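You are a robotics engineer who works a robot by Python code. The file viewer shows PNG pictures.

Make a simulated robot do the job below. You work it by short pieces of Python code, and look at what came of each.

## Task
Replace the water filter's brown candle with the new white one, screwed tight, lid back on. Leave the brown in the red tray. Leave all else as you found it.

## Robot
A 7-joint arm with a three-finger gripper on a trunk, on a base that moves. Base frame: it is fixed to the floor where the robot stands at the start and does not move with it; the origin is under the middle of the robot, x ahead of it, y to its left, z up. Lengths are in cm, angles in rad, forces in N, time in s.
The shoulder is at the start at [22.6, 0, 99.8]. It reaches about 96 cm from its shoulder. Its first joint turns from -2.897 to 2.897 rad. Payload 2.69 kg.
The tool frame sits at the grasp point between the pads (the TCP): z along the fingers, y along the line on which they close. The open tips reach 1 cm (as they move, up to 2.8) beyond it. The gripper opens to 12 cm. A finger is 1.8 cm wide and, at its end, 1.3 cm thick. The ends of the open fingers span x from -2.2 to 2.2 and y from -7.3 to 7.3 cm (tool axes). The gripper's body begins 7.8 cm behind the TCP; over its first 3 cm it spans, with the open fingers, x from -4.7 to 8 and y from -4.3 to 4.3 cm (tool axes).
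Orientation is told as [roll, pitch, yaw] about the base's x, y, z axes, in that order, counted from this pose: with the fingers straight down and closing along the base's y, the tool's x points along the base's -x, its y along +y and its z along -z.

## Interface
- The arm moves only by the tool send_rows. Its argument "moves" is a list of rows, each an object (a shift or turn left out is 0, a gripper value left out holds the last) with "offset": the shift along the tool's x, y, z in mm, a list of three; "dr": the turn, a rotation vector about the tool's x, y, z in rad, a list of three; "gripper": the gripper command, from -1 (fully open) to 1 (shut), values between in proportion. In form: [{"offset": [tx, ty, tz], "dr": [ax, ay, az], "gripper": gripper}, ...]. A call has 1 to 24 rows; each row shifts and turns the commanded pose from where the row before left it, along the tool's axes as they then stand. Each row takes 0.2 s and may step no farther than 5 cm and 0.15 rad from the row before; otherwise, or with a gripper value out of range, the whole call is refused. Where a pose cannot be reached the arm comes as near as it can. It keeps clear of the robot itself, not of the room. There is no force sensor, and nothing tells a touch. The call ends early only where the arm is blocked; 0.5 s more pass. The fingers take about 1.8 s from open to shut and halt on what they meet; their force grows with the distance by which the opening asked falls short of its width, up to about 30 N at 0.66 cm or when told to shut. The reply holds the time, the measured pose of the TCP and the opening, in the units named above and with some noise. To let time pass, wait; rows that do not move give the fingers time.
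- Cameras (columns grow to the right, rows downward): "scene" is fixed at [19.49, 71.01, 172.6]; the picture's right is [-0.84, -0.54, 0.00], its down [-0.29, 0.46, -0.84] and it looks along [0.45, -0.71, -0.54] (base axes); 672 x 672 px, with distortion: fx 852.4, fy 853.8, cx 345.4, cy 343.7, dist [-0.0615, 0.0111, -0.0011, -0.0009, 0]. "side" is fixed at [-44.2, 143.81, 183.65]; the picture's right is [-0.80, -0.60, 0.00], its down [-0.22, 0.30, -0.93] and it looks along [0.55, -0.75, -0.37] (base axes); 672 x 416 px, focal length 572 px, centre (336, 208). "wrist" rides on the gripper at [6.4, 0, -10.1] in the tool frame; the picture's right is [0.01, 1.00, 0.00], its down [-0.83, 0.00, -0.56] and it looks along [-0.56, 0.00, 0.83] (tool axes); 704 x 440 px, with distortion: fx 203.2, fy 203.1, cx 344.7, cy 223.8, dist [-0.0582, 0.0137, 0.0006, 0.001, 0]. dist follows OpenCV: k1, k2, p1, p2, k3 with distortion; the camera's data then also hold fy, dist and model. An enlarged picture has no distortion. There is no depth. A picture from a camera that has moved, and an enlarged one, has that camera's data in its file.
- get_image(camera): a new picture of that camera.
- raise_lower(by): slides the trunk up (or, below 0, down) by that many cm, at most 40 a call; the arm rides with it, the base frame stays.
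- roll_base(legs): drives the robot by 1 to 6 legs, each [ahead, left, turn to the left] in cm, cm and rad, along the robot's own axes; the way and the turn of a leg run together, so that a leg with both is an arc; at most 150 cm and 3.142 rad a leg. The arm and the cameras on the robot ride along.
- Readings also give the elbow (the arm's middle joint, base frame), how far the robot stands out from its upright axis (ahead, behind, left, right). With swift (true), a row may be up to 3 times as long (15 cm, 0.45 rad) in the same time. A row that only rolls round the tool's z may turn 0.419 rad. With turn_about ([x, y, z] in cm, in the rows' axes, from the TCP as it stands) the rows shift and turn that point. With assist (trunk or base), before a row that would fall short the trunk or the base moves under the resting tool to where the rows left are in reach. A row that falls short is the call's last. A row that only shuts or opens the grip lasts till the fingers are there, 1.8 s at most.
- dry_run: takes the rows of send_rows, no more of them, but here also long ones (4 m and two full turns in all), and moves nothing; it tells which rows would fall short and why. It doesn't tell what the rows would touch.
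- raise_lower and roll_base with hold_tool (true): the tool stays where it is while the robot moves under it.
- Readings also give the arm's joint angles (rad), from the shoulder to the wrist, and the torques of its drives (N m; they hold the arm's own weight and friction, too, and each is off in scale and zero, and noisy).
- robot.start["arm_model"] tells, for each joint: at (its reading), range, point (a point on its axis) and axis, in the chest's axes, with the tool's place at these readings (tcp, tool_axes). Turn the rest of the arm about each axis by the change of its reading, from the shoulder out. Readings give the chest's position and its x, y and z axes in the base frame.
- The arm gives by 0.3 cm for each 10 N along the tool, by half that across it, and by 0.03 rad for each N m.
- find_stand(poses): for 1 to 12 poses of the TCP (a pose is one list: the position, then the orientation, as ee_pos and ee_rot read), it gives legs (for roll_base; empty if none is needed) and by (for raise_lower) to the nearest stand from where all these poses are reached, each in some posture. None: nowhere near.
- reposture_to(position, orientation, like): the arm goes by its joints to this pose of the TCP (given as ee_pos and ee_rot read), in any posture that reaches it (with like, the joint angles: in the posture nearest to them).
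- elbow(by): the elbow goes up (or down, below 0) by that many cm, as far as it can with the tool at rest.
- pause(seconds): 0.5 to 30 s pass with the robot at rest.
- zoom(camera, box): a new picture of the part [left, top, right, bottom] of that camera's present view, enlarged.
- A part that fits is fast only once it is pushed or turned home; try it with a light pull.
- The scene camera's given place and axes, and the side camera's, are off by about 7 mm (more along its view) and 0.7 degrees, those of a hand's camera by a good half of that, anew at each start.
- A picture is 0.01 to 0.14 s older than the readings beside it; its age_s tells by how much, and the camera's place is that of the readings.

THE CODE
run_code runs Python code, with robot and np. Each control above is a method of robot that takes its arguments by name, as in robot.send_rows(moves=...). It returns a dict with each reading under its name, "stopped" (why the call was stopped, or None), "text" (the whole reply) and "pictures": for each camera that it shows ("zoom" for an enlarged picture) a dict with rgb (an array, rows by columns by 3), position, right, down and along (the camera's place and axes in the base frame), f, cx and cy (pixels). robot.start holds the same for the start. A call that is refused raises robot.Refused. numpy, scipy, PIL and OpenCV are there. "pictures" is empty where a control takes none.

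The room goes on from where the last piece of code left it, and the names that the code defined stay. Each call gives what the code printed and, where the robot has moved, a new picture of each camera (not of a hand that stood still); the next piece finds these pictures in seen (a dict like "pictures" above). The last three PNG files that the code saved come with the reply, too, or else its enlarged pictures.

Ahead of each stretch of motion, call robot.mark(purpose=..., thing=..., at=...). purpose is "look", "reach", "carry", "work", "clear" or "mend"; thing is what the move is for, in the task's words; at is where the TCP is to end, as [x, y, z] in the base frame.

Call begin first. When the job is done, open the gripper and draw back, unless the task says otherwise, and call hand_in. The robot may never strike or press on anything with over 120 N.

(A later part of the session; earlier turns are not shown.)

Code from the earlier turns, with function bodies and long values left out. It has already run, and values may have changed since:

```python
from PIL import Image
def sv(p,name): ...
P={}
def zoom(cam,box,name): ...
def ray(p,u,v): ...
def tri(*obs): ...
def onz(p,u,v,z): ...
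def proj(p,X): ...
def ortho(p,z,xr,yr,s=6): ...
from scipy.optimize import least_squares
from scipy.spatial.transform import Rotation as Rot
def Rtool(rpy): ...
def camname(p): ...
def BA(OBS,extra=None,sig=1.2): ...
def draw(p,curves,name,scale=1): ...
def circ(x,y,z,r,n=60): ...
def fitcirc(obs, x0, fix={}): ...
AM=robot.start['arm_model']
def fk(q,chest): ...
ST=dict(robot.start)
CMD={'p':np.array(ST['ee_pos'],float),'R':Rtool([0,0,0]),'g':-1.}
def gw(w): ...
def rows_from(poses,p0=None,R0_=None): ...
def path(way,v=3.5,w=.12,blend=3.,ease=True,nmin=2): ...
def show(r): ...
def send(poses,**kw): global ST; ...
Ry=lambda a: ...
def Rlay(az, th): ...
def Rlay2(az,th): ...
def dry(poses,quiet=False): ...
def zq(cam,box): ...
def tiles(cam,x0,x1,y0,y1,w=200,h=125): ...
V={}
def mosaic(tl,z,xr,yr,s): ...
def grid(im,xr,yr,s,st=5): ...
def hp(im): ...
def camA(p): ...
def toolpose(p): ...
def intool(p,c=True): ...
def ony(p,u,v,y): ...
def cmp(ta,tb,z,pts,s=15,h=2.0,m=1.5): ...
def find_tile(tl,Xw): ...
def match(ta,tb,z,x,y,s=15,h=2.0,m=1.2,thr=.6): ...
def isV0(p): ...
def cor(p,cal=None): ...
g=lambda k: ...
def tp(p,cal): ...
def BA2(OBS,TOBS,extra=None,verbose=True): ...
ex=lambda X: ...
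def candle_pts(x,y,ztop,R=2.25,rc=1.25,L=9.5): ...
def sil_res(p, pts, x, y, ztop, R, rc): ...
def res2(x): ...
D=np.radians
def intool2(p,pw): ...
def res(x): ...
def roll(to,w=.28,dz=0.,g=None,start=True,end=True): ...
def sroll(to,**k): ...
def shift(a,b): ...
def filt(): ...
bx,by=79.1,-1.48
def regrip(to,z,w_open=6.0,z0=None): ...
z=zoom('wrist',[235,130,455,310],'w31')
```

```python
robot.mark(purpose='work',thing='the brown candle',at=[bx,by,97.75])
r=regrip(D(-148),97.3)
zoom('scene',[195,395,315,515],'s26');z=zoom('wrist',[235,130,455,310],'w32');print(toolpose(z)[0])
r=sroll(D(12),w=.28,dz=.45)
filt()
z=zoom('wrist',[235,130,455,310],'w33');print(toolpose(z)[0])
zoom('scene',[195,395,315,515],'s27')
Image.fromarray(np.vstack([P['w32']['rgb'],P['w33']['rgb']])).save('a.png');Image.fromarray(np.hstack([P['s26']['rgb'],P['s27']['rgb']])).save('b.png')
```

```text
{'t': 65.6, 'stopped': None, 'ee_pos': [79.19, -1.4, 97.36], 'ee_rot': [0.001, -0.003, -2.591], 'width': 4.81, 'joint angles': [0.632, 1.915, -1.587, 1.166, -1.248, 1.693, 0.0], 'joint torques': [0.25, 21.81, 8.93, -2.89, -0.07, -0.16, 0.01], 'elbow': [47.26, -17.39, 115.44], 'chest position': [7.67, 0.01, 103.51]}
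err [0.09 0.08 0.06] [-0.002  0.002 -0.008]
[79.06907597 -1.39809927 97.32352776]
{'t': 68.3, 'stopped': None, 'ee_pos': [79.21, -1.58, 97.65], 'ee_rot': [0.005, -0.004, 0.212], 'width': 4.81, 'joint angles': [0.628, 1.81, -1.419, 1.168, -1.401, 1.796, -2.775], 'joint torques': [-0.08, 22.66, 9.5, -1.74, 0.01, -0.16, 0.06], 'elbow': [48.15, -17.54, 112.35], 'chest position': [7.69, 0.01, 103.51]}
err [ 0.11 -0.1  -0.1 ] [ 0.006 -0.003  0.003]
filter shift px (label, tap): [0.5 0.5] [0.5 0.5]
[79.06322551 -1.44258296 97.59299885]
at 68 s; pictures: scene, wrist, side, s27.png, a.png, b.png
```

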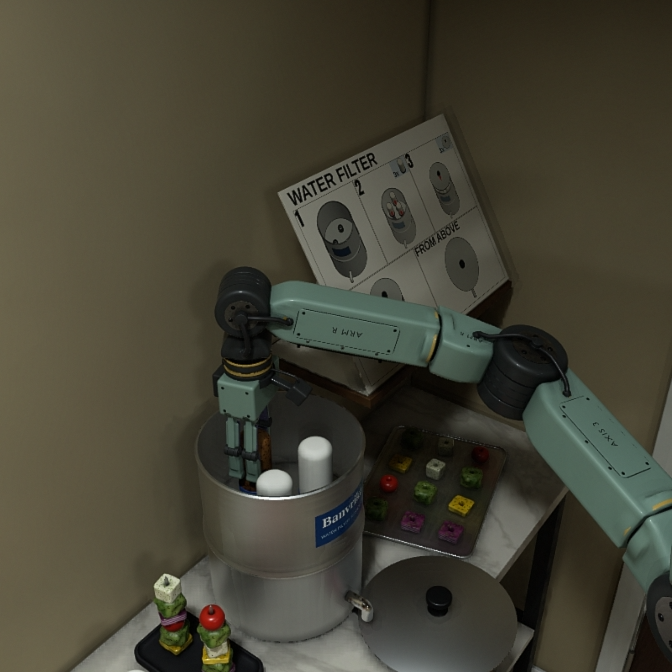

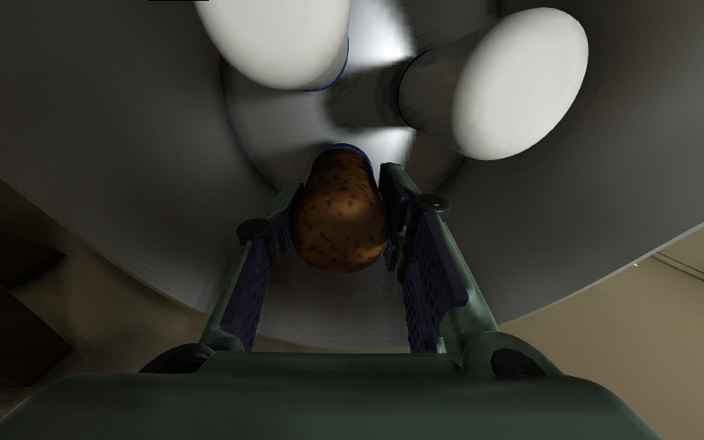

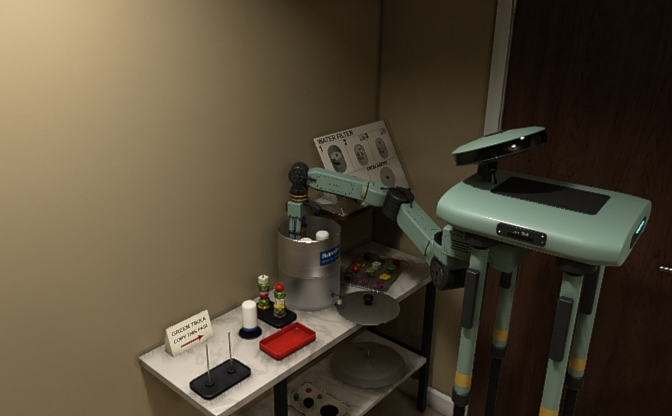

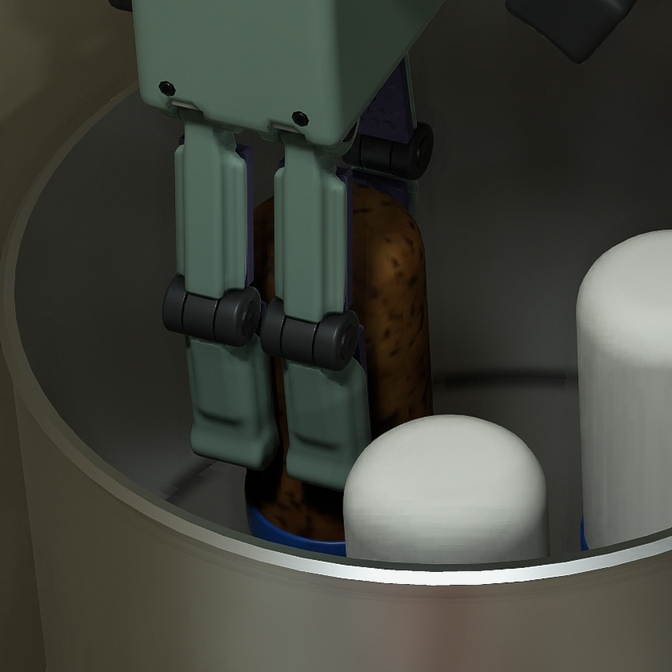

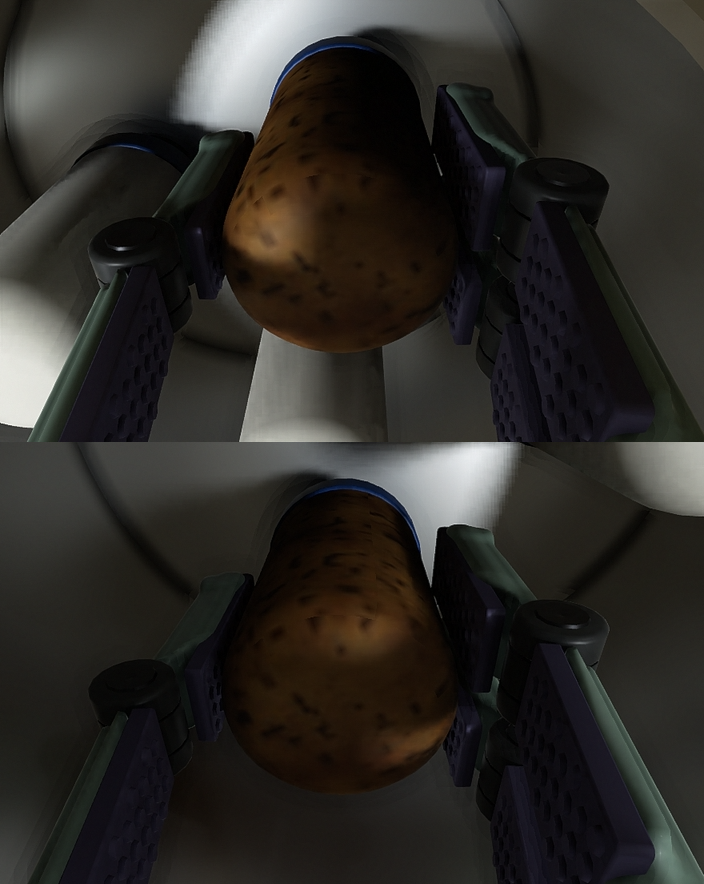

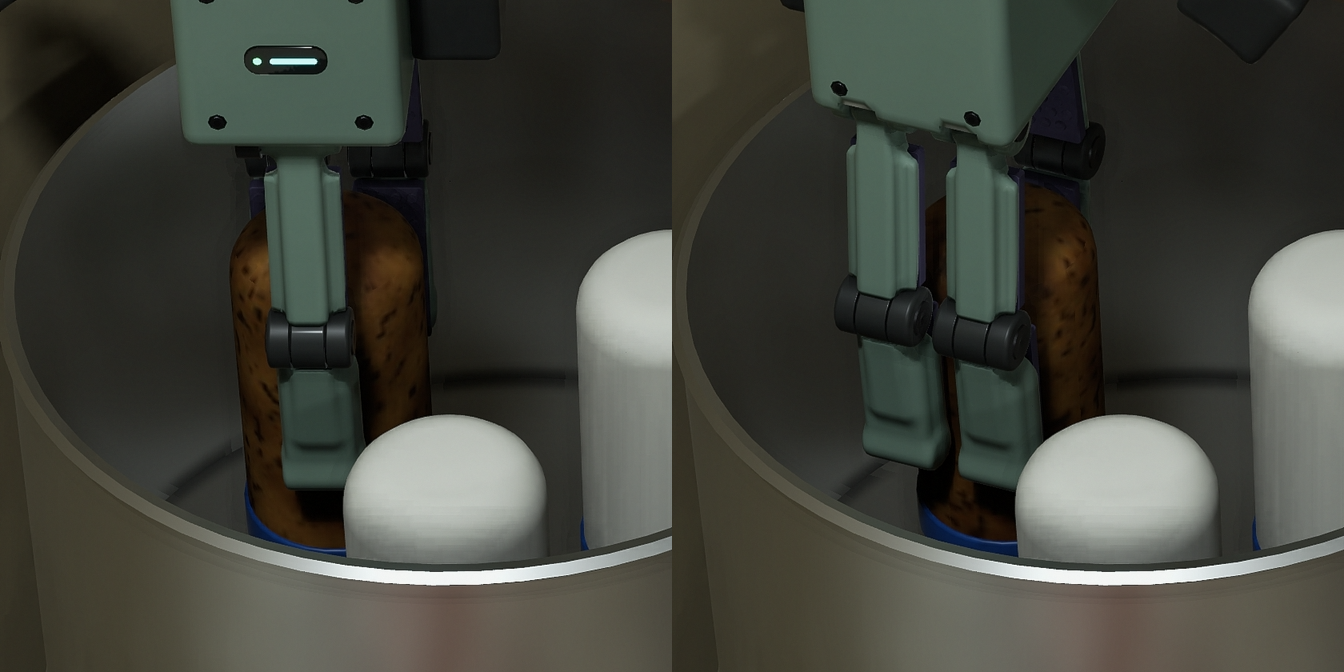

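```python
robot.mark(purpose='carry',thing='the brown candle',at=[76,1,112.3])
ps=[(np.array([bx,by,z]),Ry(D(12)),None) for z in (98.1,98.8,99.8)]
r=send(ps);filt()
if abs(r['ee_pos'][2]-99.8)<.3 and r['joint torques'][1]<25:
    ps=path([((bx-.2,by,107),Ry(D(-12)),None),((78,-.6,112.3),Ry(D(-35)),None)],v=3,blend=2)
    d=dry(ps)
    if 'would fall short' not in d:
        r=send(ps)
        zoom('scene',[195,320,335,460],'s28');zoom('side',[275,185,335,235],'d18');zoom('wrist',[235,100,455,300],'w34')
```

```text
{'t': 69.3, 'stopped': None, 'ee_pos': [79.09, -1.45, 99.79], 'ee_rot': [0.002, -0.004, 0.208], 'width': 4.81, 'joint angles': [0.613, 1.84, -1.407, 1.127, -1.388, 1.826, -2.789], 'joint torques': [0.03, 22.84, 9.37, -1.81, 0.01, -0.09, 0.0], 'elbow': [47.92, -17.05, 113.41], 'chest position': [7.68, 0.01, 103.51]}
err [-0.01  0.03 -0.01] [ 0.003 -0.003 -0.001]
filter shift px (label, tap): [0.5 0.5] [0.5 0.5]
every row is in reach
{'t': 71.4, 'stopped': None, 'ee_pos': [77.95, -0.46, 112.38], 'ee_rot': [0.0, -0.002, -0.616], 'width': 4.81, 'joint angles': [0.485, 2.042, -1.408, 0.841, -1.3, 1.995, -2.072], 'joint torques': [-0.27, 22.25, 7.19, -1.91, 0.03, -0.16, 0.07], 'elbow': [47.57, -11.81, 120.31], 'chest position': [7.68, 0.01, 103.51]}
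err [-0.05  0.14  0.08] [-0.001 -0.002 -0.005]
at 71 s; pictures: scene, wrist, side, s28.png, d18.png, w34.png
```

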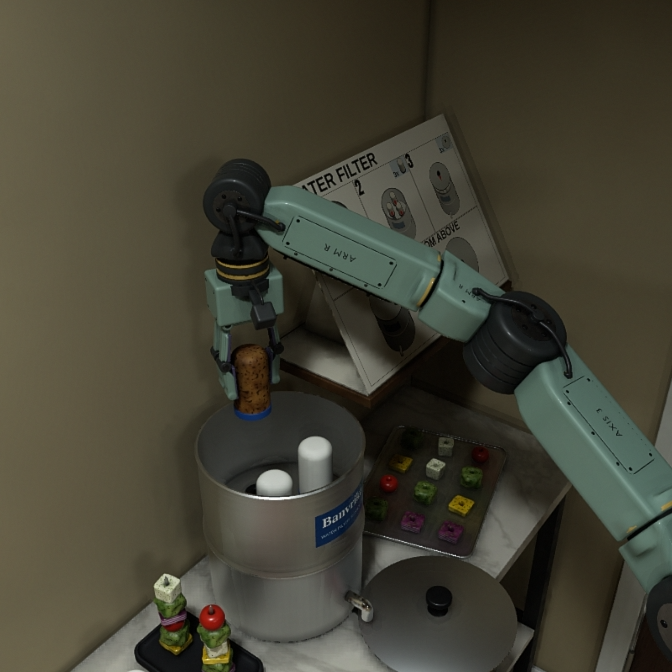

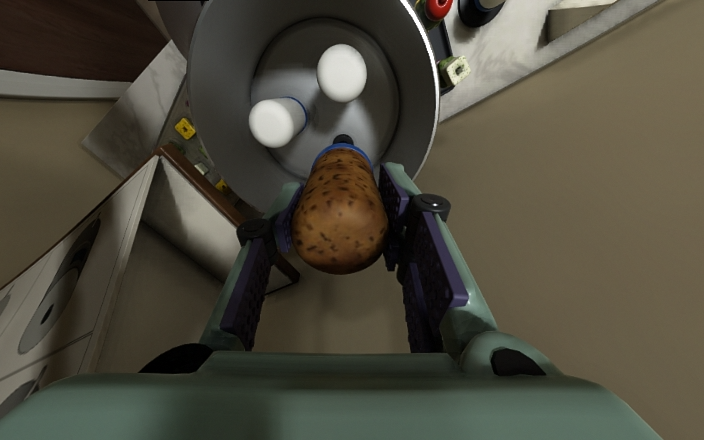

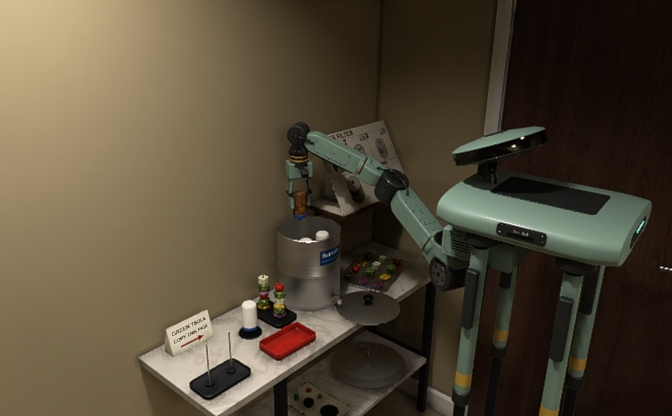

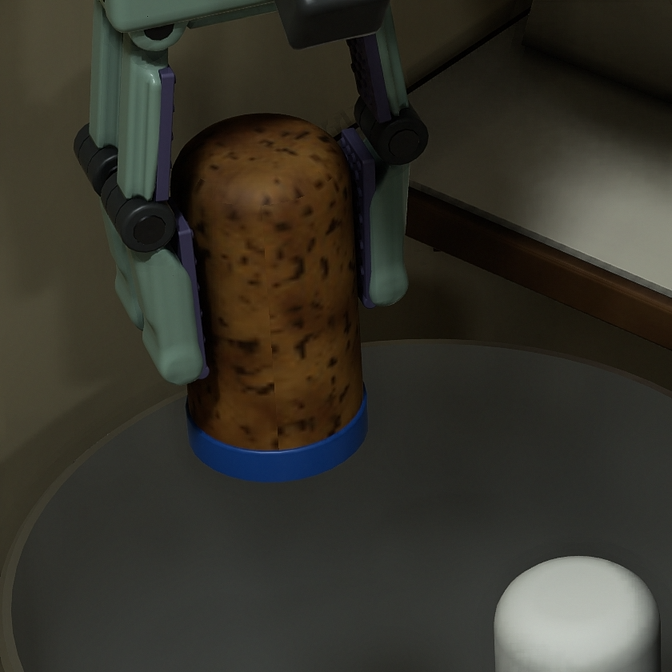

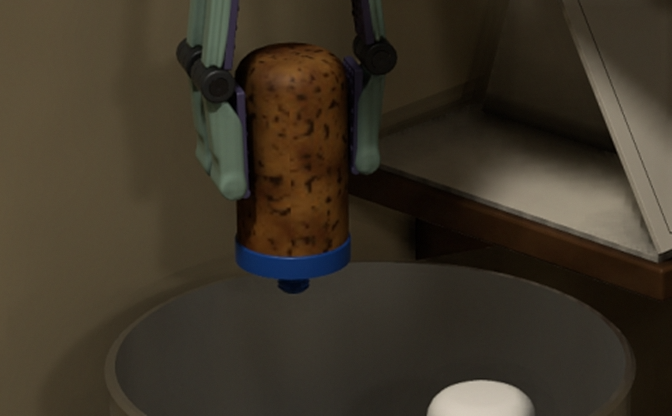

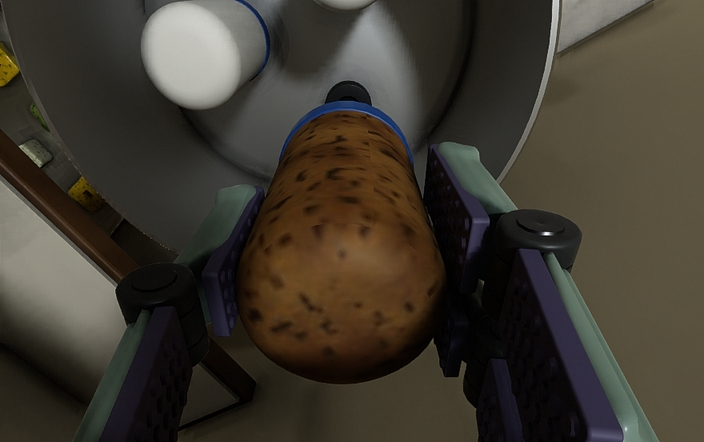

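```python
t,R=toolpose(P['w34']);print(t)
z=zoom('side',[290,205,312,226],'d19')
def held(t,R,top=-2.95,c0=5.65,c1=6.55,s1_=8.2):
    cs=[circ(0,0,top+1.4,2.39,40),circ(0,0,top,1.0,20),circ(0,0,c0,2.5,40),circ(0,0,c1,2.5,40),circ(0,0,s1_,.65,16)]
    return [t+c@R.T for c in cs]
Image.fromarray(np.vstack([draw(P['d18'],held(t,R),None),draw(z,held(t,R),None)])).save('a.png')
draw(P['s28'],held(t,R),'b.png')
xr,yr,s=(48,72),(10,46),26
B=mosaic(V[1],76.9,xr,yr,s);A=mosaic(V[2],76.9,xr,yr,s)
Image.fromarray(np.vstack([grid(B,xr,yr,s,2),grid(A,xr,yr,s,2)])).save('o.png')
```

```text
[ 77.97299107  -0.6237387  112.35304195]
at 71 s; pictures: a.png, b.png, o.png
```

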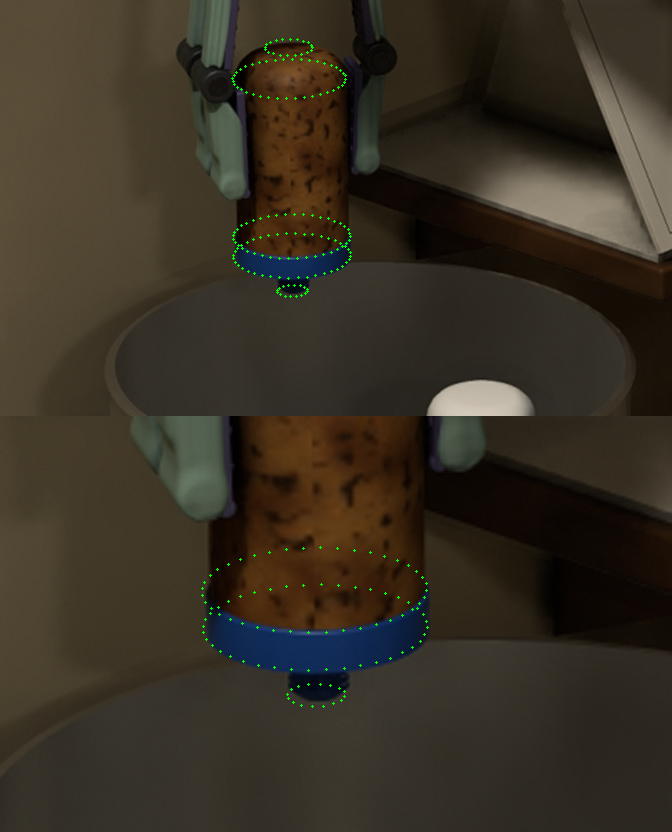

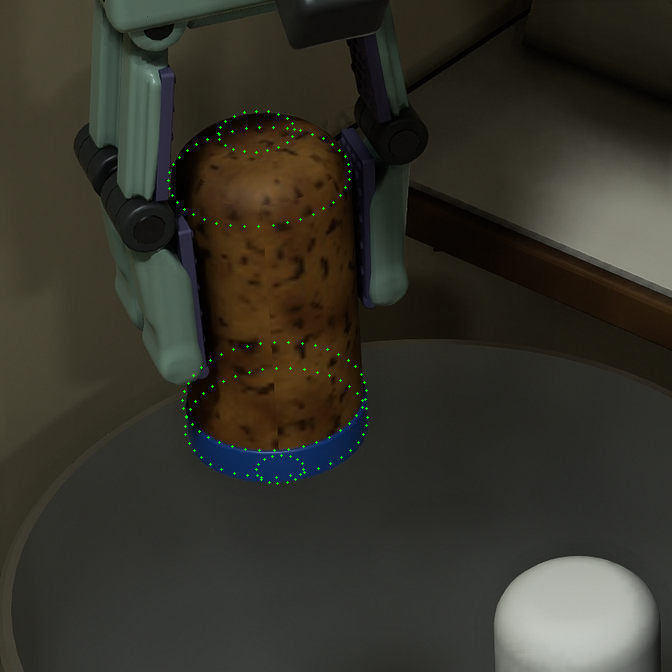

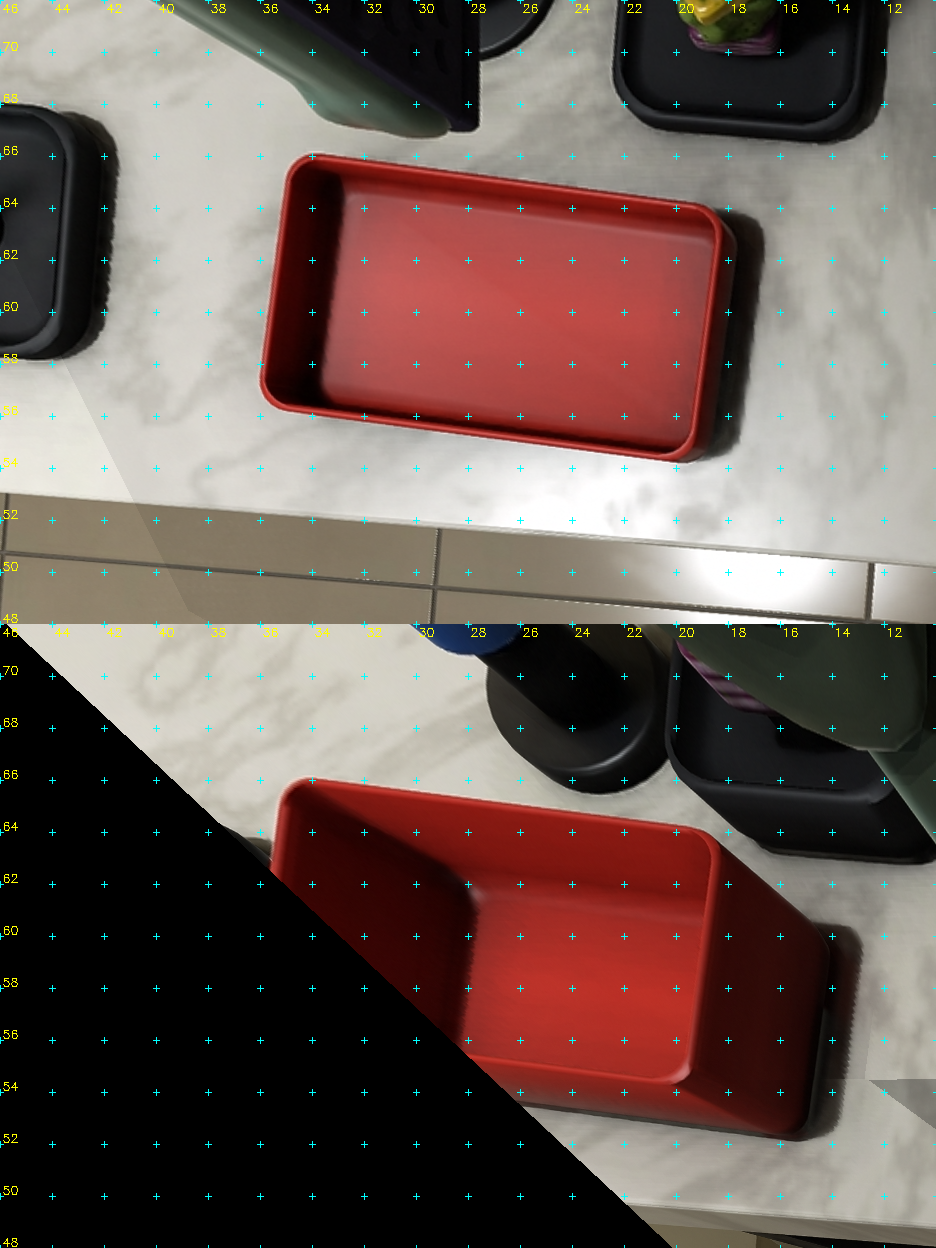

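```python
az=D(76);th=D(74)
tc=np.array([60.2,27.15]);ta=np.array([np.cos(D(82.8)),np.sin(D(82.8))]);tn=np.array([ta[1],-ta[0]])
lay=np.r_[tc-2.3*ta-.4*tn,74.3+6.55*np.cos(th)+2.48*np.sin(th)+.05];print(lay)
ps=path([((65,10,112.8),Rlay(D(96),D(14)),None),((59.8,20.5,101),Rlay(D(78),D(46)),None),(lay+[-.1,-.3,4.5],Rlay(az,D(70)),None)],v=3.6,w=.125,blend=5)
for p,R,_ in ps:
    w=p-23.5*R[:,2];e=p+8.1*R[:,2];b=p-10*R[:,2]
    print(p.round(1),'wrist',w.round(1),round(np.hypot(w[0]-74,w[1]+1)-11.4,1),'end',e.round(1),round(np.hypot(e[0]-74,e[1]+1)-11.4,1),'body',round(b[2],1),round(np.hypot(b[0]-74,b[1]+1)-11.4,1))
d=dry(ps+[(lay,Rlay(az,th),None)])
```

```text
[59.51488768 24.91826948 78.53935369]
[ 7.740e+01 -1.000e-01  1.123e+02] wrist [ 77.5  -0.3 135.8] -7.8 end [ 77.3  -0.  104.2] -7.9 body 122.3 -7.9
[ 76.1   1.  112.4] wrist [ 76.5   0.2 135.9] -8.7 end [ 75.9   1.3 104.3] -8.4 body 122.4 -8.6
[ 74.3   2.4 112.4] wrist [ 75.    0.9 135.9] -9.3 end [ 74.1   2.9 104.4] -7.4 body 122.4 -8.6
[ 72.5   3.9 112.5] wrist [ 73.4   1.5 135.9] -8.8 end [ 72.2   4.7 104.5] -5.5 body 122.5 -7.4
[ 70.8   5.3 112.6] wrist [ 71.7   2.2 135.9] -7.5 end [ 70.4   6.4 104.6] -3.2 body 122.5 -5.7
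[ 69.    6.7 112.6] wrist [ 70.    2.8 135.8] -5.8 end [ 68.7   8.1 104.7] -0.9 body 122.5 -3.8
[ 67.1   8.4 112.5] wrist [ 68.    3.7 135.5] -3.8 end [ 66.8  10.  104.6] 1.7 body 122.3 -1.6
[ 65.5  10.  111.9] wrist [ 66.2   4.6 134.7] -1.8 end [ 65.3  11.9 104. ] 4.2 body 121.6 0.6
[ 64.3  11.7 110.7] wrist [ 64.5   4.3 133. ] -0.5 end [ 64.2  14.3 103. ] 6.7 body 120.2 2.2
[ 63.3  13.4 109. ] wrist [ 62.9   3.7 130.4] 0.6 end [ 63.4  16.8 101.6] 9.3 body 118.1 3.6
[ 62.3  15.4 106.7] wrist [ 61.2   3.5 127. ] 2.2 end [62.7 19.5 99.8] 12.0 body 115.4 5.2
[ 61.3  17.4 104.5] wrist [ 59.4   3.5 123.4] 3.9 end [62.  22.1 98. ] 14.7 body 112.6 7.0
[ 60.5  19.2 102. ] wrist [ 57.6   3.6 119.4] 5.7 end [61.5 24.6 96.1] 17.1 body 109.4 8.7
[59.9 20.6 99.3] wrist [ 56.3   3.6 115. ] 6.9 end [61.2 26.5 93.8] 18.9 body 106.0 9.8
[59.7 21.6 96.2] wrist [ 55.6   3.4 110.5] 7.5 end [61.1 27.9 91.3] 20.2 body 102.3 10.5
[59.6 22.4 92.8] wrist [ 55.2   3.2 105.7] 7.9 end [61.1 29.  88.4] 21.2 body 98.3 10.9
[59.6 23.1 89.5] wrist [ 54.8   3.1 100.7] 8.2 end [61.2 30.1 85.6] 22.2 body 94.2 11.3
[59.5 23.9 86.1] wrist [54.4  3.1 95.7] 8.6 end [61.2 31.1 82.8] 23.2 body 90.2 11.7
[59.4 24.4 84.1] wrist [54.2  3.1 92.6] 8.8 end [61.2 31.7 81.1] 23.7 body 87.7 12.0
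[59.4 24.6 83. ] wrist [54.1  3.2 91.1] 9.0 end [61.3 32.  80.3] 24.0 body 86.5 12.2
every row is in reach
at 71 s; pictures: scene, wrist, side
```

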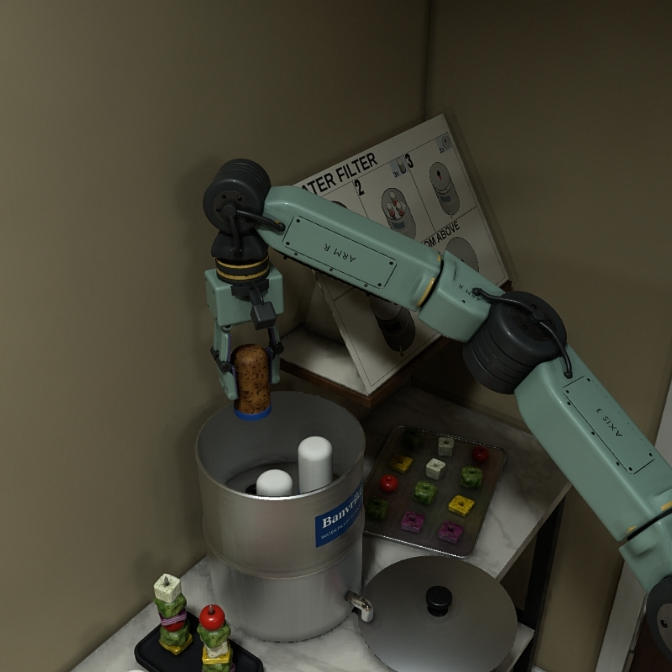

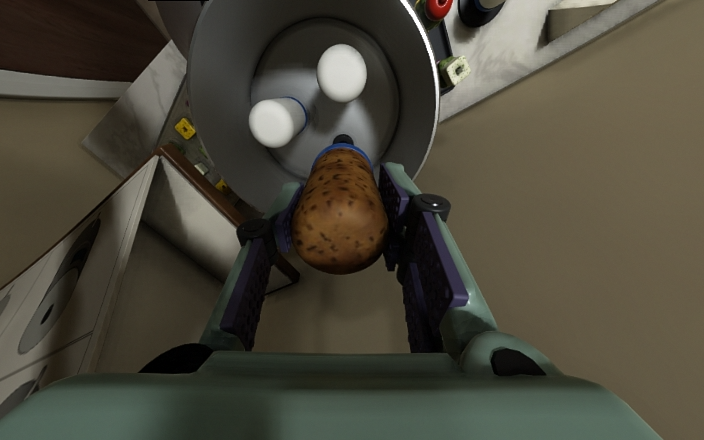

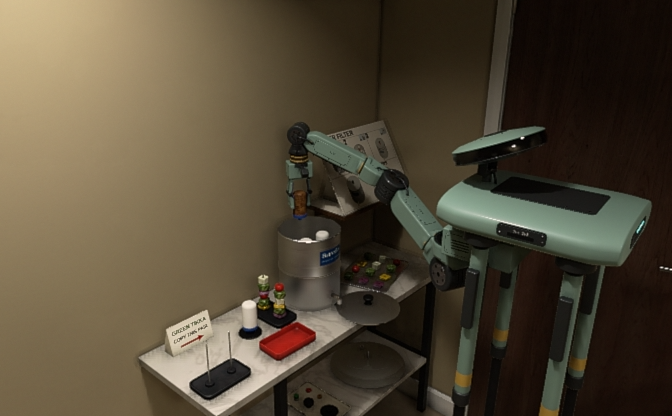

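```python
zoom('wrist',[318,118,368,158],'w35')
ps=path([((65,10,112.8),Rlay(D(96),D(14)),None),((59.8,20.5,101),Rlay(D(78),D(46)),None),(lay+[0,-1.1,8],Rlay(az,D(65)),None)],v=3.6,w=.125,blend=5)
robot.mark(purpose='carry',thing='the brown candle',at=lay.round(1).tolist())
r=send(ps)
zoom('side',[250,250,400,370],'d20');zoom('scene',[225,455,305,515],'s29');z=zoom('wrist',[200,20,490,290],'w36')
```

```text
{'t': 75.7, 'stopped': None, 'ee_pos': [59.5, 23.96, 86.4], 'ee_rot': [0.001, 1.135, -1.818], 'width': 4.81, 'joint angles': [1.058, 1.353, -1.672, 2.248, -1.56, 0.51, -0.267], 'joint torques': [0.1, 11.73, 10.96, 1.99, 0.26, -2.06, 0.0], 'elbow': [37.94, -28.82, 94.71], 'chest position': [7.57, 0.07, 103.42]}
err [-0.01  0.14 -0.14] [ 0.    -0.001 -0.004]
at 76 s; pictures: scene, wrist, side, d20.png, s29.png, w36.png
```

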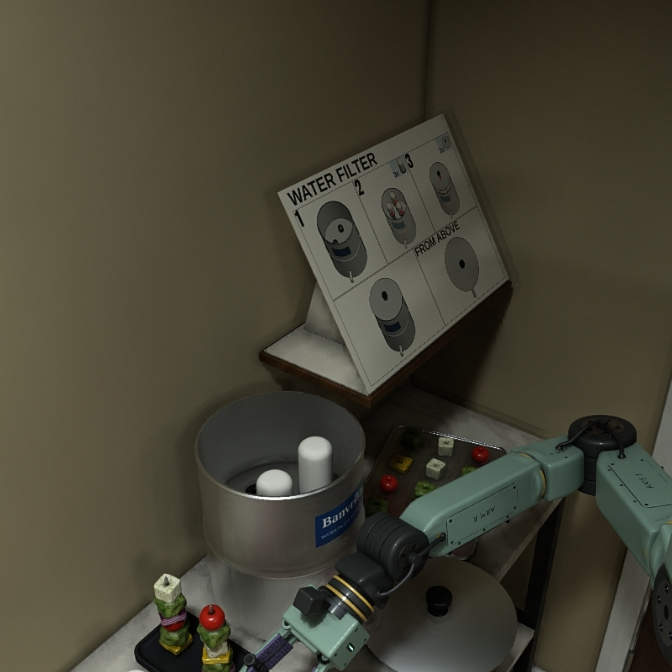

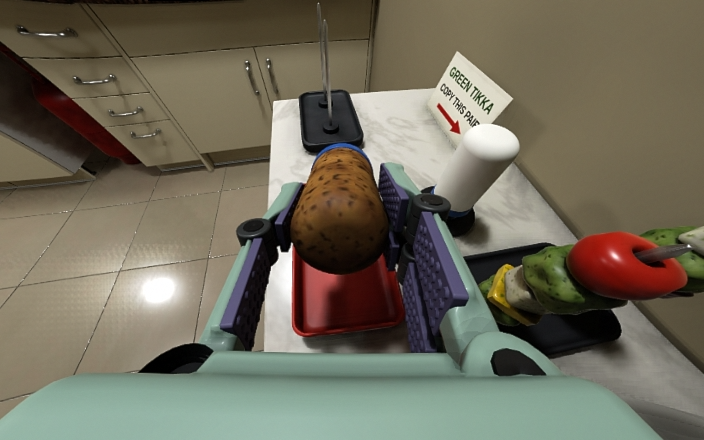

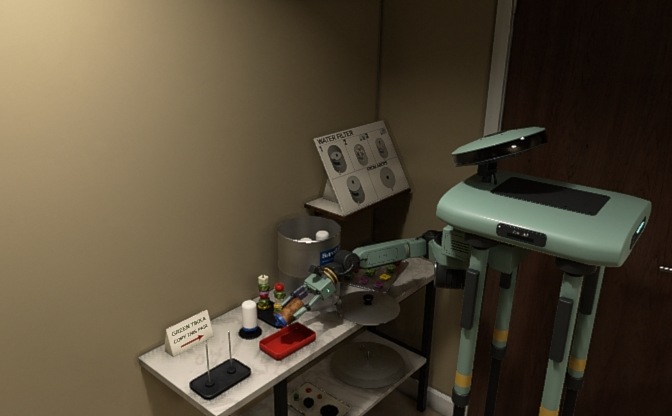

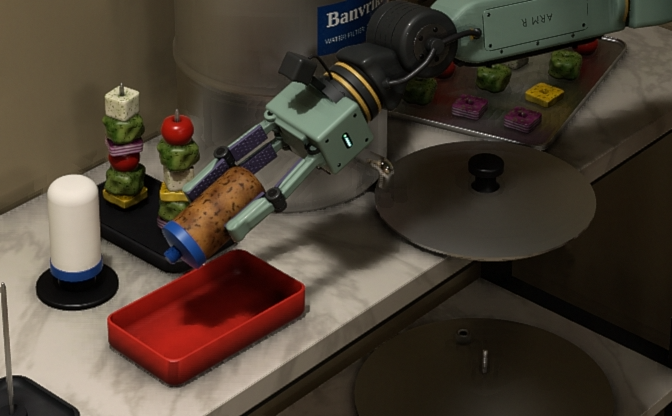

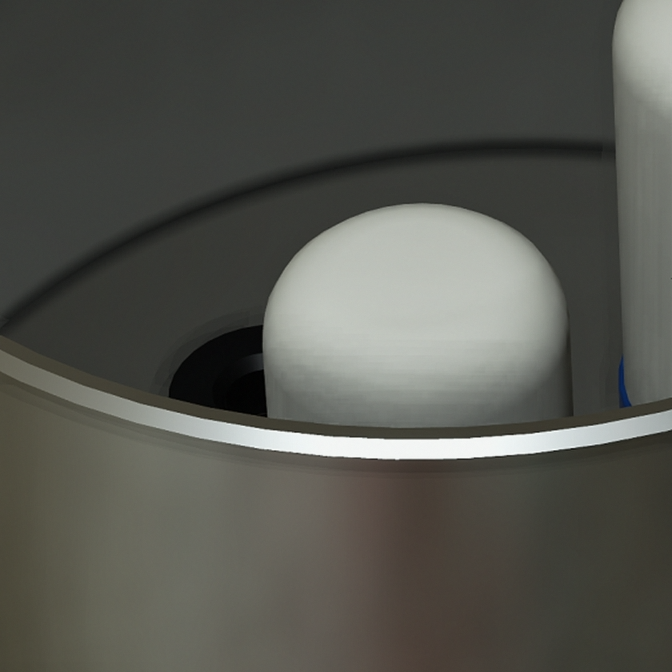

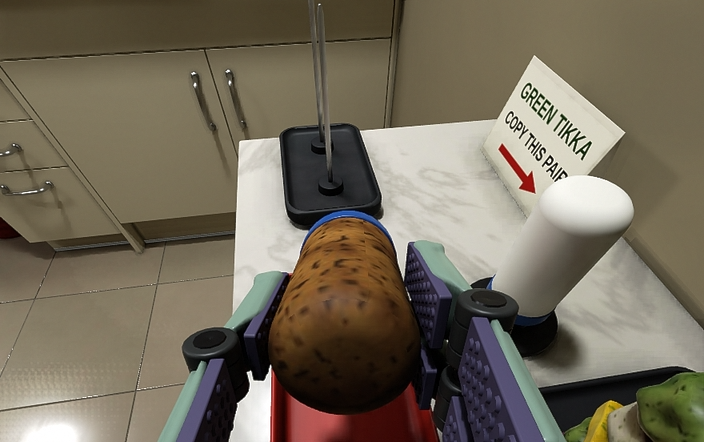

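```python
robot.mark(purpose='carry',thing='the brown candle',at=lay.round(1).tolist())
r=send(path([(lay+[0,-.2,1.6],Rlay(az,D(72.5)),None)],v=2.2,w=.06))
_,_,pts=fk(r['joint angles'],np.array(r['chest position']));print(pts[3:6].round(1))
if r['elbow'][2]>85.5:
    r=send(path([(lay,Rlay(az,th),None)],v=.7,w=.03,nmin=3))
    _,_,pts=fk(r['joint angles'],np.array(r['chest position']));print(pts[3:6].round(1))
zoom('side',[250,270,400,370],'d21');zoom('side',[255,310,325,365],'d22');z=zoom('wrist',[230,100,460,350],'w37');print(toolpose(z)[0])
```

```text
{'t': 77.1, 'stopped': None, 'ee_pos': [59.53, 24.95, 80.14], 'ee_rot': [0.005, 1.267, -1.808], 'width': 4.81, 'joint angles': [1.114, 1.14, -1.829, 2.164, -1.497, 0.412, -0.602], 'joint torques': [0.43, 11.15, 10.49, 5.0, 0.48, -1.88, 0.05], 'elbow': [35.28, -27.45, 87.54], 'chest position': [7.57, 0.06, 103.42]}
err [0.02 0.23 0.  ] [ 0.001 -0.002  0.002]
[[ 34.9 -27.5  87.6]
 [ 42.9 -18.6  86.4]
 [ 54.1   3.2  87.4]]
{'t': 78.5, 'stopped': None, 'ee_pos': [59.59, 25.18, 78.53], 'ee_rot': [-0.02, 1.289, -1.832], 'width': 4.81, 'joint angles': [1.131, 1.082, -1.857, 2.135, -1.456, 0.414, -0.702], 'joint torques': [-0.13, 10.37, 9.86, 5.86, 0.41, -1.74, 0.02], 'elbow': [34.16, -27.08, 85.68], 'chest position': [7.58, 0.06, 103.42]}
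err [ 0.08  0.26 -0.01] [-0.001  0.006  0.002]
[[ 34.  -26.8  85.6]
 [ 42.2 -18.2  84.2]
 [ 54.1   3.2  85.2]]
[59.60704551 25.09016161 78.61561899]
at 78 s; pictures: scene, wrist, side, d21.png, d22.png, w37.png
```

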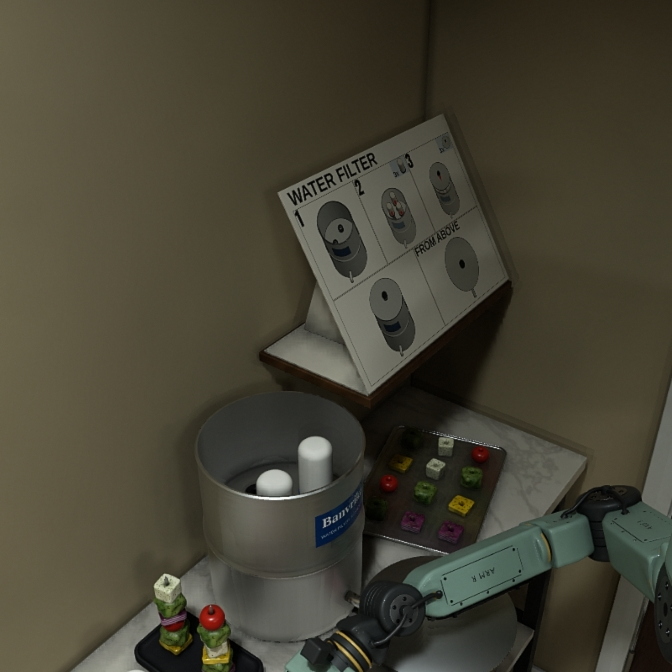

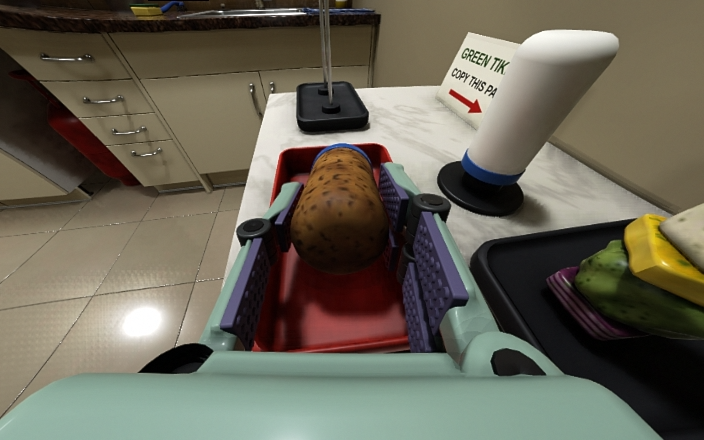

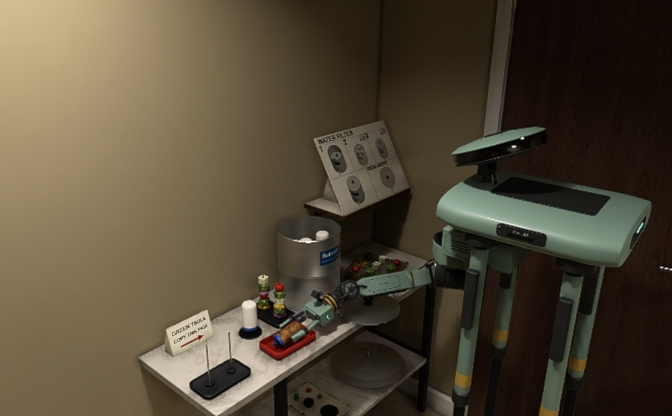

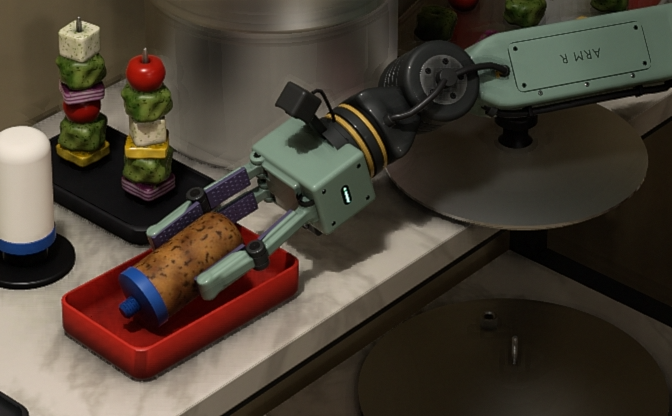

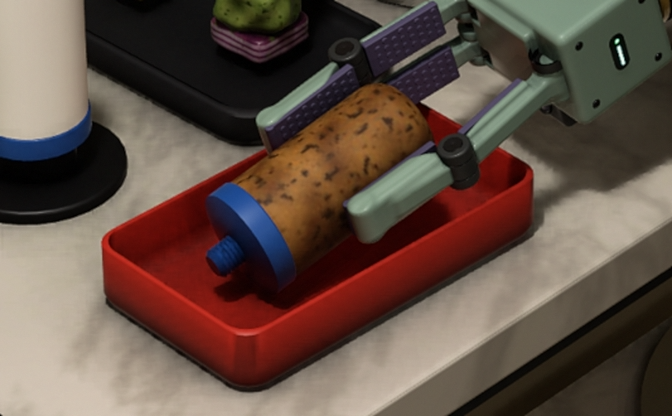

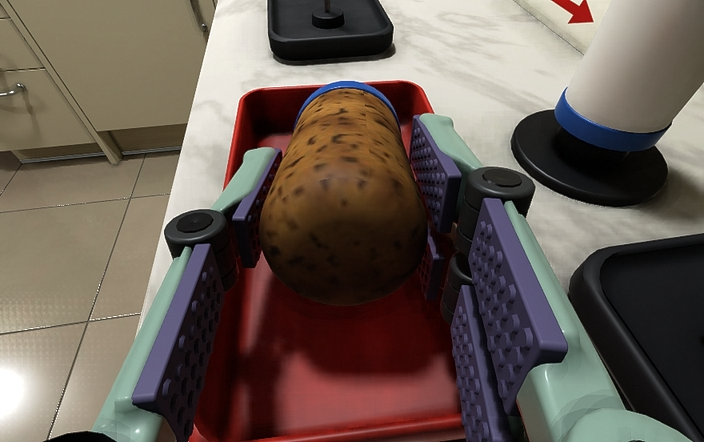

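```python
zoom('wrist',[430,20,630,225],'w38')
robot.mark(purpose='clear',thing='the brown candle',at=lay.round(1).tolist())
q=CMD['p']+[0,0,-.06];R=CMD['R']
r=send([(q,R,gw(4.5)),(q,R,gw(4.9)),(q,R,gw(5.3)),(q,R,gw(5.7)),(q,R,gw(5.7))])
zoom('side',[255,310,325,365],'d23')
w38=P['w38']
```

```text
{'t': 80.0, 'stopped': None, 'ee_pos': [59.61, 25.19, 78.54], 'ee_rot': [-0.005, 1.293, -1.819], 'width': 5.68, 'joint angles': [1.133, 1.079, -1.857, 2.133, -1.454, 0.412, -0.71], 'joint torques': [0.2, 10.07, 9.51, 5.12, 0.39, -1.31, -0.04], 'elbow': [34.01, -26.99, 85.65], 'chest position': [7.56, 0.06, 103.42]}
err [0.1  0.27 0.06] [0.002 0.001 0.001]
at 80 s; pictures: scene, wrist, side, w38.png, d23.png
```

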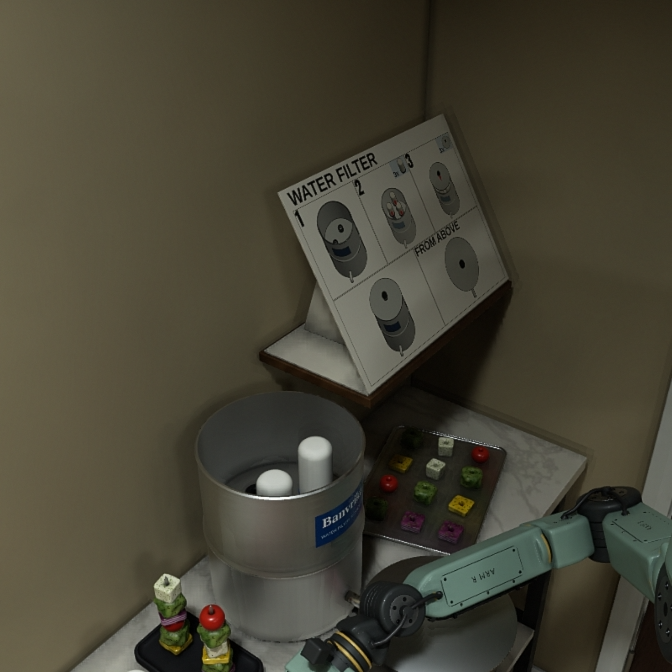

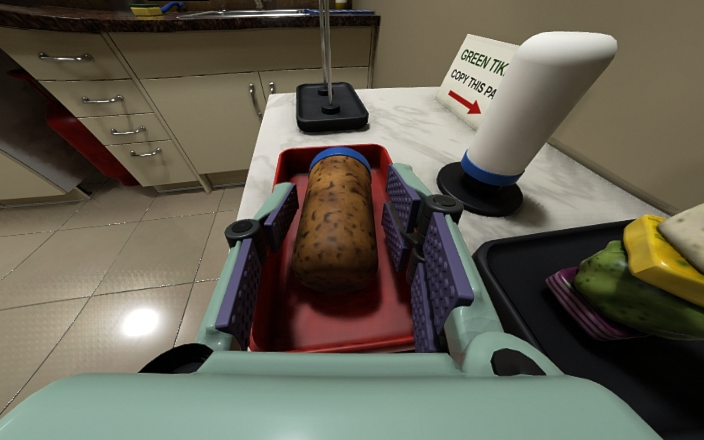

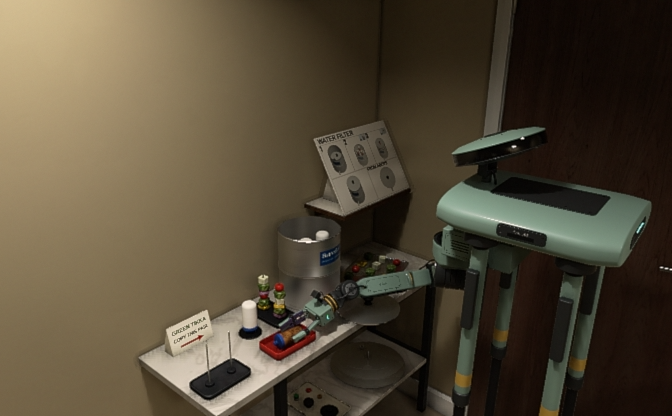

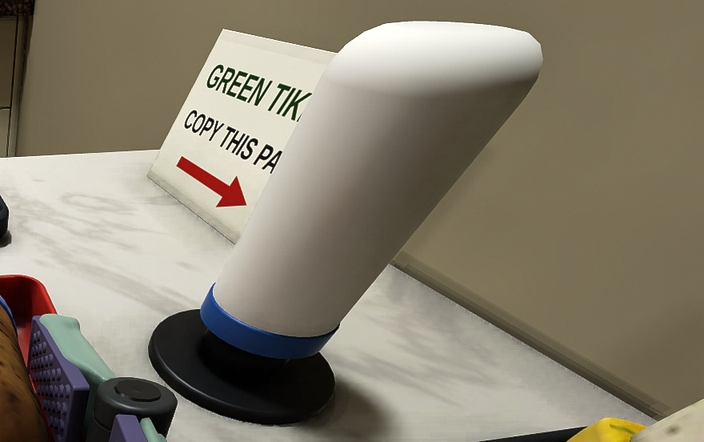

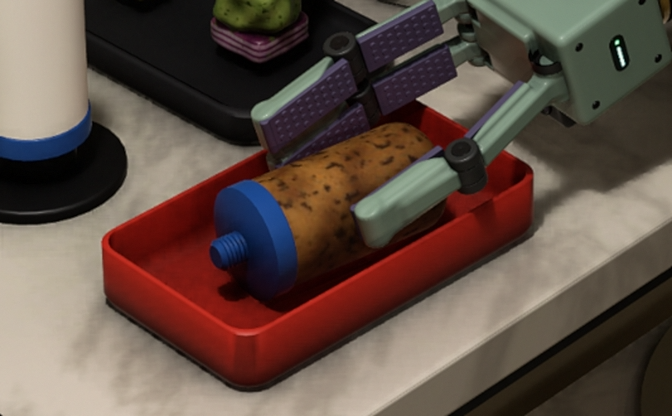

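```python
w38,w36=P['w38'],P['w36']
def res2(x):
    return (sil_res(P['d6'],[(271,115),(278,250),(387,110),(392,240),(328,65),(292,75),(366,75)],*x)+sil_res(P['w7'],[(292,215),(318,330),(414,195),(448,300),(386,378),(340,365),(436,358)],*x)
     +sil_res(w38,[(217,283),(270,177),(327,67),(342,319),(430,212),(520,105),(420,21),(500,26),(541,50)],*x)+sil_res(w36,[(505,262),(540,205),(590,176),(633,210),(600,262),(560,307)],*x))
s=least_squares(res2,[74.7,29.5,85.6,2.39,1.3]);print('new',s.x.round(2),np.abs(s.fun).max());NEW=s.x
def fk2(q,chest):
    T=np.eye(4);pts=[];ax=[]
    for i in range(7):
        a=np.array(AM['axis'][i],float);a/=np.linalg.norm(a);p=np.array(AM['point'][i],float)
        pts.append(T[:3,:3]@p+T[:3,3]+chest);ax.append(T[:3,:3]@a)
        R=Rot.from_rotvec(a*(q[i]-AM['at'][i])).as_matrix();M=np.eye(4);M[:3,:3]=R;M[:3,3]=p-R@p;T=T@M
    return T[:3,:3]@np.array(AM['tcp'])+T[:3,3]+chest,T[:3,:3]@np.array(AM['tool_axes']).T,np.array(pts),np.array(ax)
RNG=np.array(AM['range'])
def sim(q,chest,poses,W=np.ones(7)):
    q=np.array(q,float);out=[]
    for p,R,_ in poses:
        for it in range(25):
            t,Rf,pts,ax=fk2(q,chest);e=np.r_[(p-t)/100,Rot.from_matrix(R@Rf.T).as_rotvec()]
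            if np.abs(e).max()<1e-4: break
            J=np.vstack([np.cross(ax,(t-pts)/100).T,ax.T])*W
            dq=W*(J.T@np.linalg.solve(J@J.T+1e-5*np.eye(6),e));q=np.clip(q+dq*min(1,.05/np.abs(dq).max()),RNG[:,0],RNG[:,1])
        out.append(q.copy())
    return np.array(out)
chest=np.array(ST['chest position'])
# replay of the way to the tray, against what the arm did
q0=[0.485,2.042,-1.408,0.841,-1.3,1.995,-2.072]
Q=sim(q0,chest,ps+[(lay+[0,-.2,1.6],Rlay(az,D(72.5)),None),(lay,Rlay(az,th),None)])
print(Q[-3].round(2),'did',[1.058,1.353,-1.672,2.248,-1.56,0.51,-0.267]);print(Q[-1].round(2),'did',ST['joint angles'])
def clear(q):
    _,_,pts,ax=fk2(q,chest)
    def dist(p):
        a=np.hypot(p[:,0]-74,p[:,1]+1)-11.4;b=p[:,2]-101.8;return np.hypot(np.maximum(a,0),np.maximum(b,0))
    s=np.linspace(0,1,30)[:,None];f0=pts[4]-(pts[5]-pts[4])*.45
    return pts[3].round(1),'elbow',dist(pts[3:4]).round(1)[0],'forearm axis',dist(f0+s*(pts[5]-f0)).min().round(1)
nx,ny,nz=NEW[:3]
psn=path([(lay+[0,-.3,6],Rlay(az,D(66)),gw(6)),((64,27,95),Rlay(D(92),D(30)),gw(6.6)),((nx-1,ny-.2,93),Ry(D(-62)),None),((nx,ny,90.5),Ry(D(-58)),None)],v=3.4,w=.125,blend=4)
Q=sim(ST['joint angles'],chest,psn+[(np.array([nx,ny,z]),Ry(D(-58)),None) for z in (87,83)])
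for q in Q[::2]: print(q.round(2),clear(q))
print(Q[-1].round(2),clear(Q[-1]))
```

```text
new [74.62 29.63 85.68  2.37  1.24] 0.14290462775696633
[ 1.06  1.42 -1.71  2.25 -1.5   0.44 -0.3 ] did [1.058, 1.353, -1.672, 2.248, -1.56, 0.51, -0.267]
[ 1.13  1.12 -1.88  2.13 -1.41  0.38 -0.74] did [1.133, 1.079, -1.857, 2.133, -1.454, 0.412, -0.71]
[ 1.12  1.13 -1.84  2.16 -1.49  0.41 -0.63] (array([ 34.6, -27.4,  87.3]), 'elbow', np.float64(36.0), 'forearm axis', np.float64(8.9))
[ 1.03  1.33 -1.72  2.21 -1.58  0.49 -0.31] (array([ 38.4, -28.1,  94.4]), 'elbow', np.float64(33.3), 'forearm axis', np.float64(8.4))
[ 0.88  1.52 -1.55  2.11 -1.38  0.74 -0.31] (array([ 43.2, -25.4, 101.8]), 'elbow', np.float64(27.9), 'forearm axis', np.float64(6.1))
[ 0.72  1.68 -1.46  1.94 -1.21  0.99 -0.37] (array([ 46.7, -20.9, 107.6]), 'elbow', np.float64(23.2), 'forearm axis', np.float64(9.1))
[ 0.55  1.79 -1.46  1.72 -1.13  1.23 -0.49] (array([ 49.3, -15.3, 111.5]), 'elbow', np.float64(19.7), 'forearm axis', np.float64(12.4))
[ 0.38  1.84 -1.52  1.49 -1.15  1.4  -0.69] (array([ 51.1,  -9.5, 113.1]), 'elbow', np.float64(17.3), 'forearm axis', np.float64(13.6))
[ 0.18  1.86 -1.61  1.23 -1.22  1.55 -0.92] (array([ 52.2,  -2.6, 113.4]), 'elbow', np.float64(15.6), 'forearm axis', np.float64(13.6))
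[ 0.08  1.84 -1.67  1.11 -1.28  1.6  -1.09] (array([ 52.5,   0.8, 112.8]), 'elbow', np.float64(15.0), 'forearm axis', np.float64(13.1))
[ 0.08  1.79 -1.71  1.13 -1.32  1.54 -1.1 ] (array([ 53. ,   0.6, 110.7]), 'elbow', np.float64(13.1), 'forearm axis', np.float64(10.3))
[ 0.09  1.74 -1.74  1.14 -1.35  1.49 -1.09] (array([ 53.3,   0.5, 108.8]), 'elbow', np.float64(11.6), 'forearm axis', np.float64(7.8))
at 80 s; pictures: none, as the robot has not moved
```

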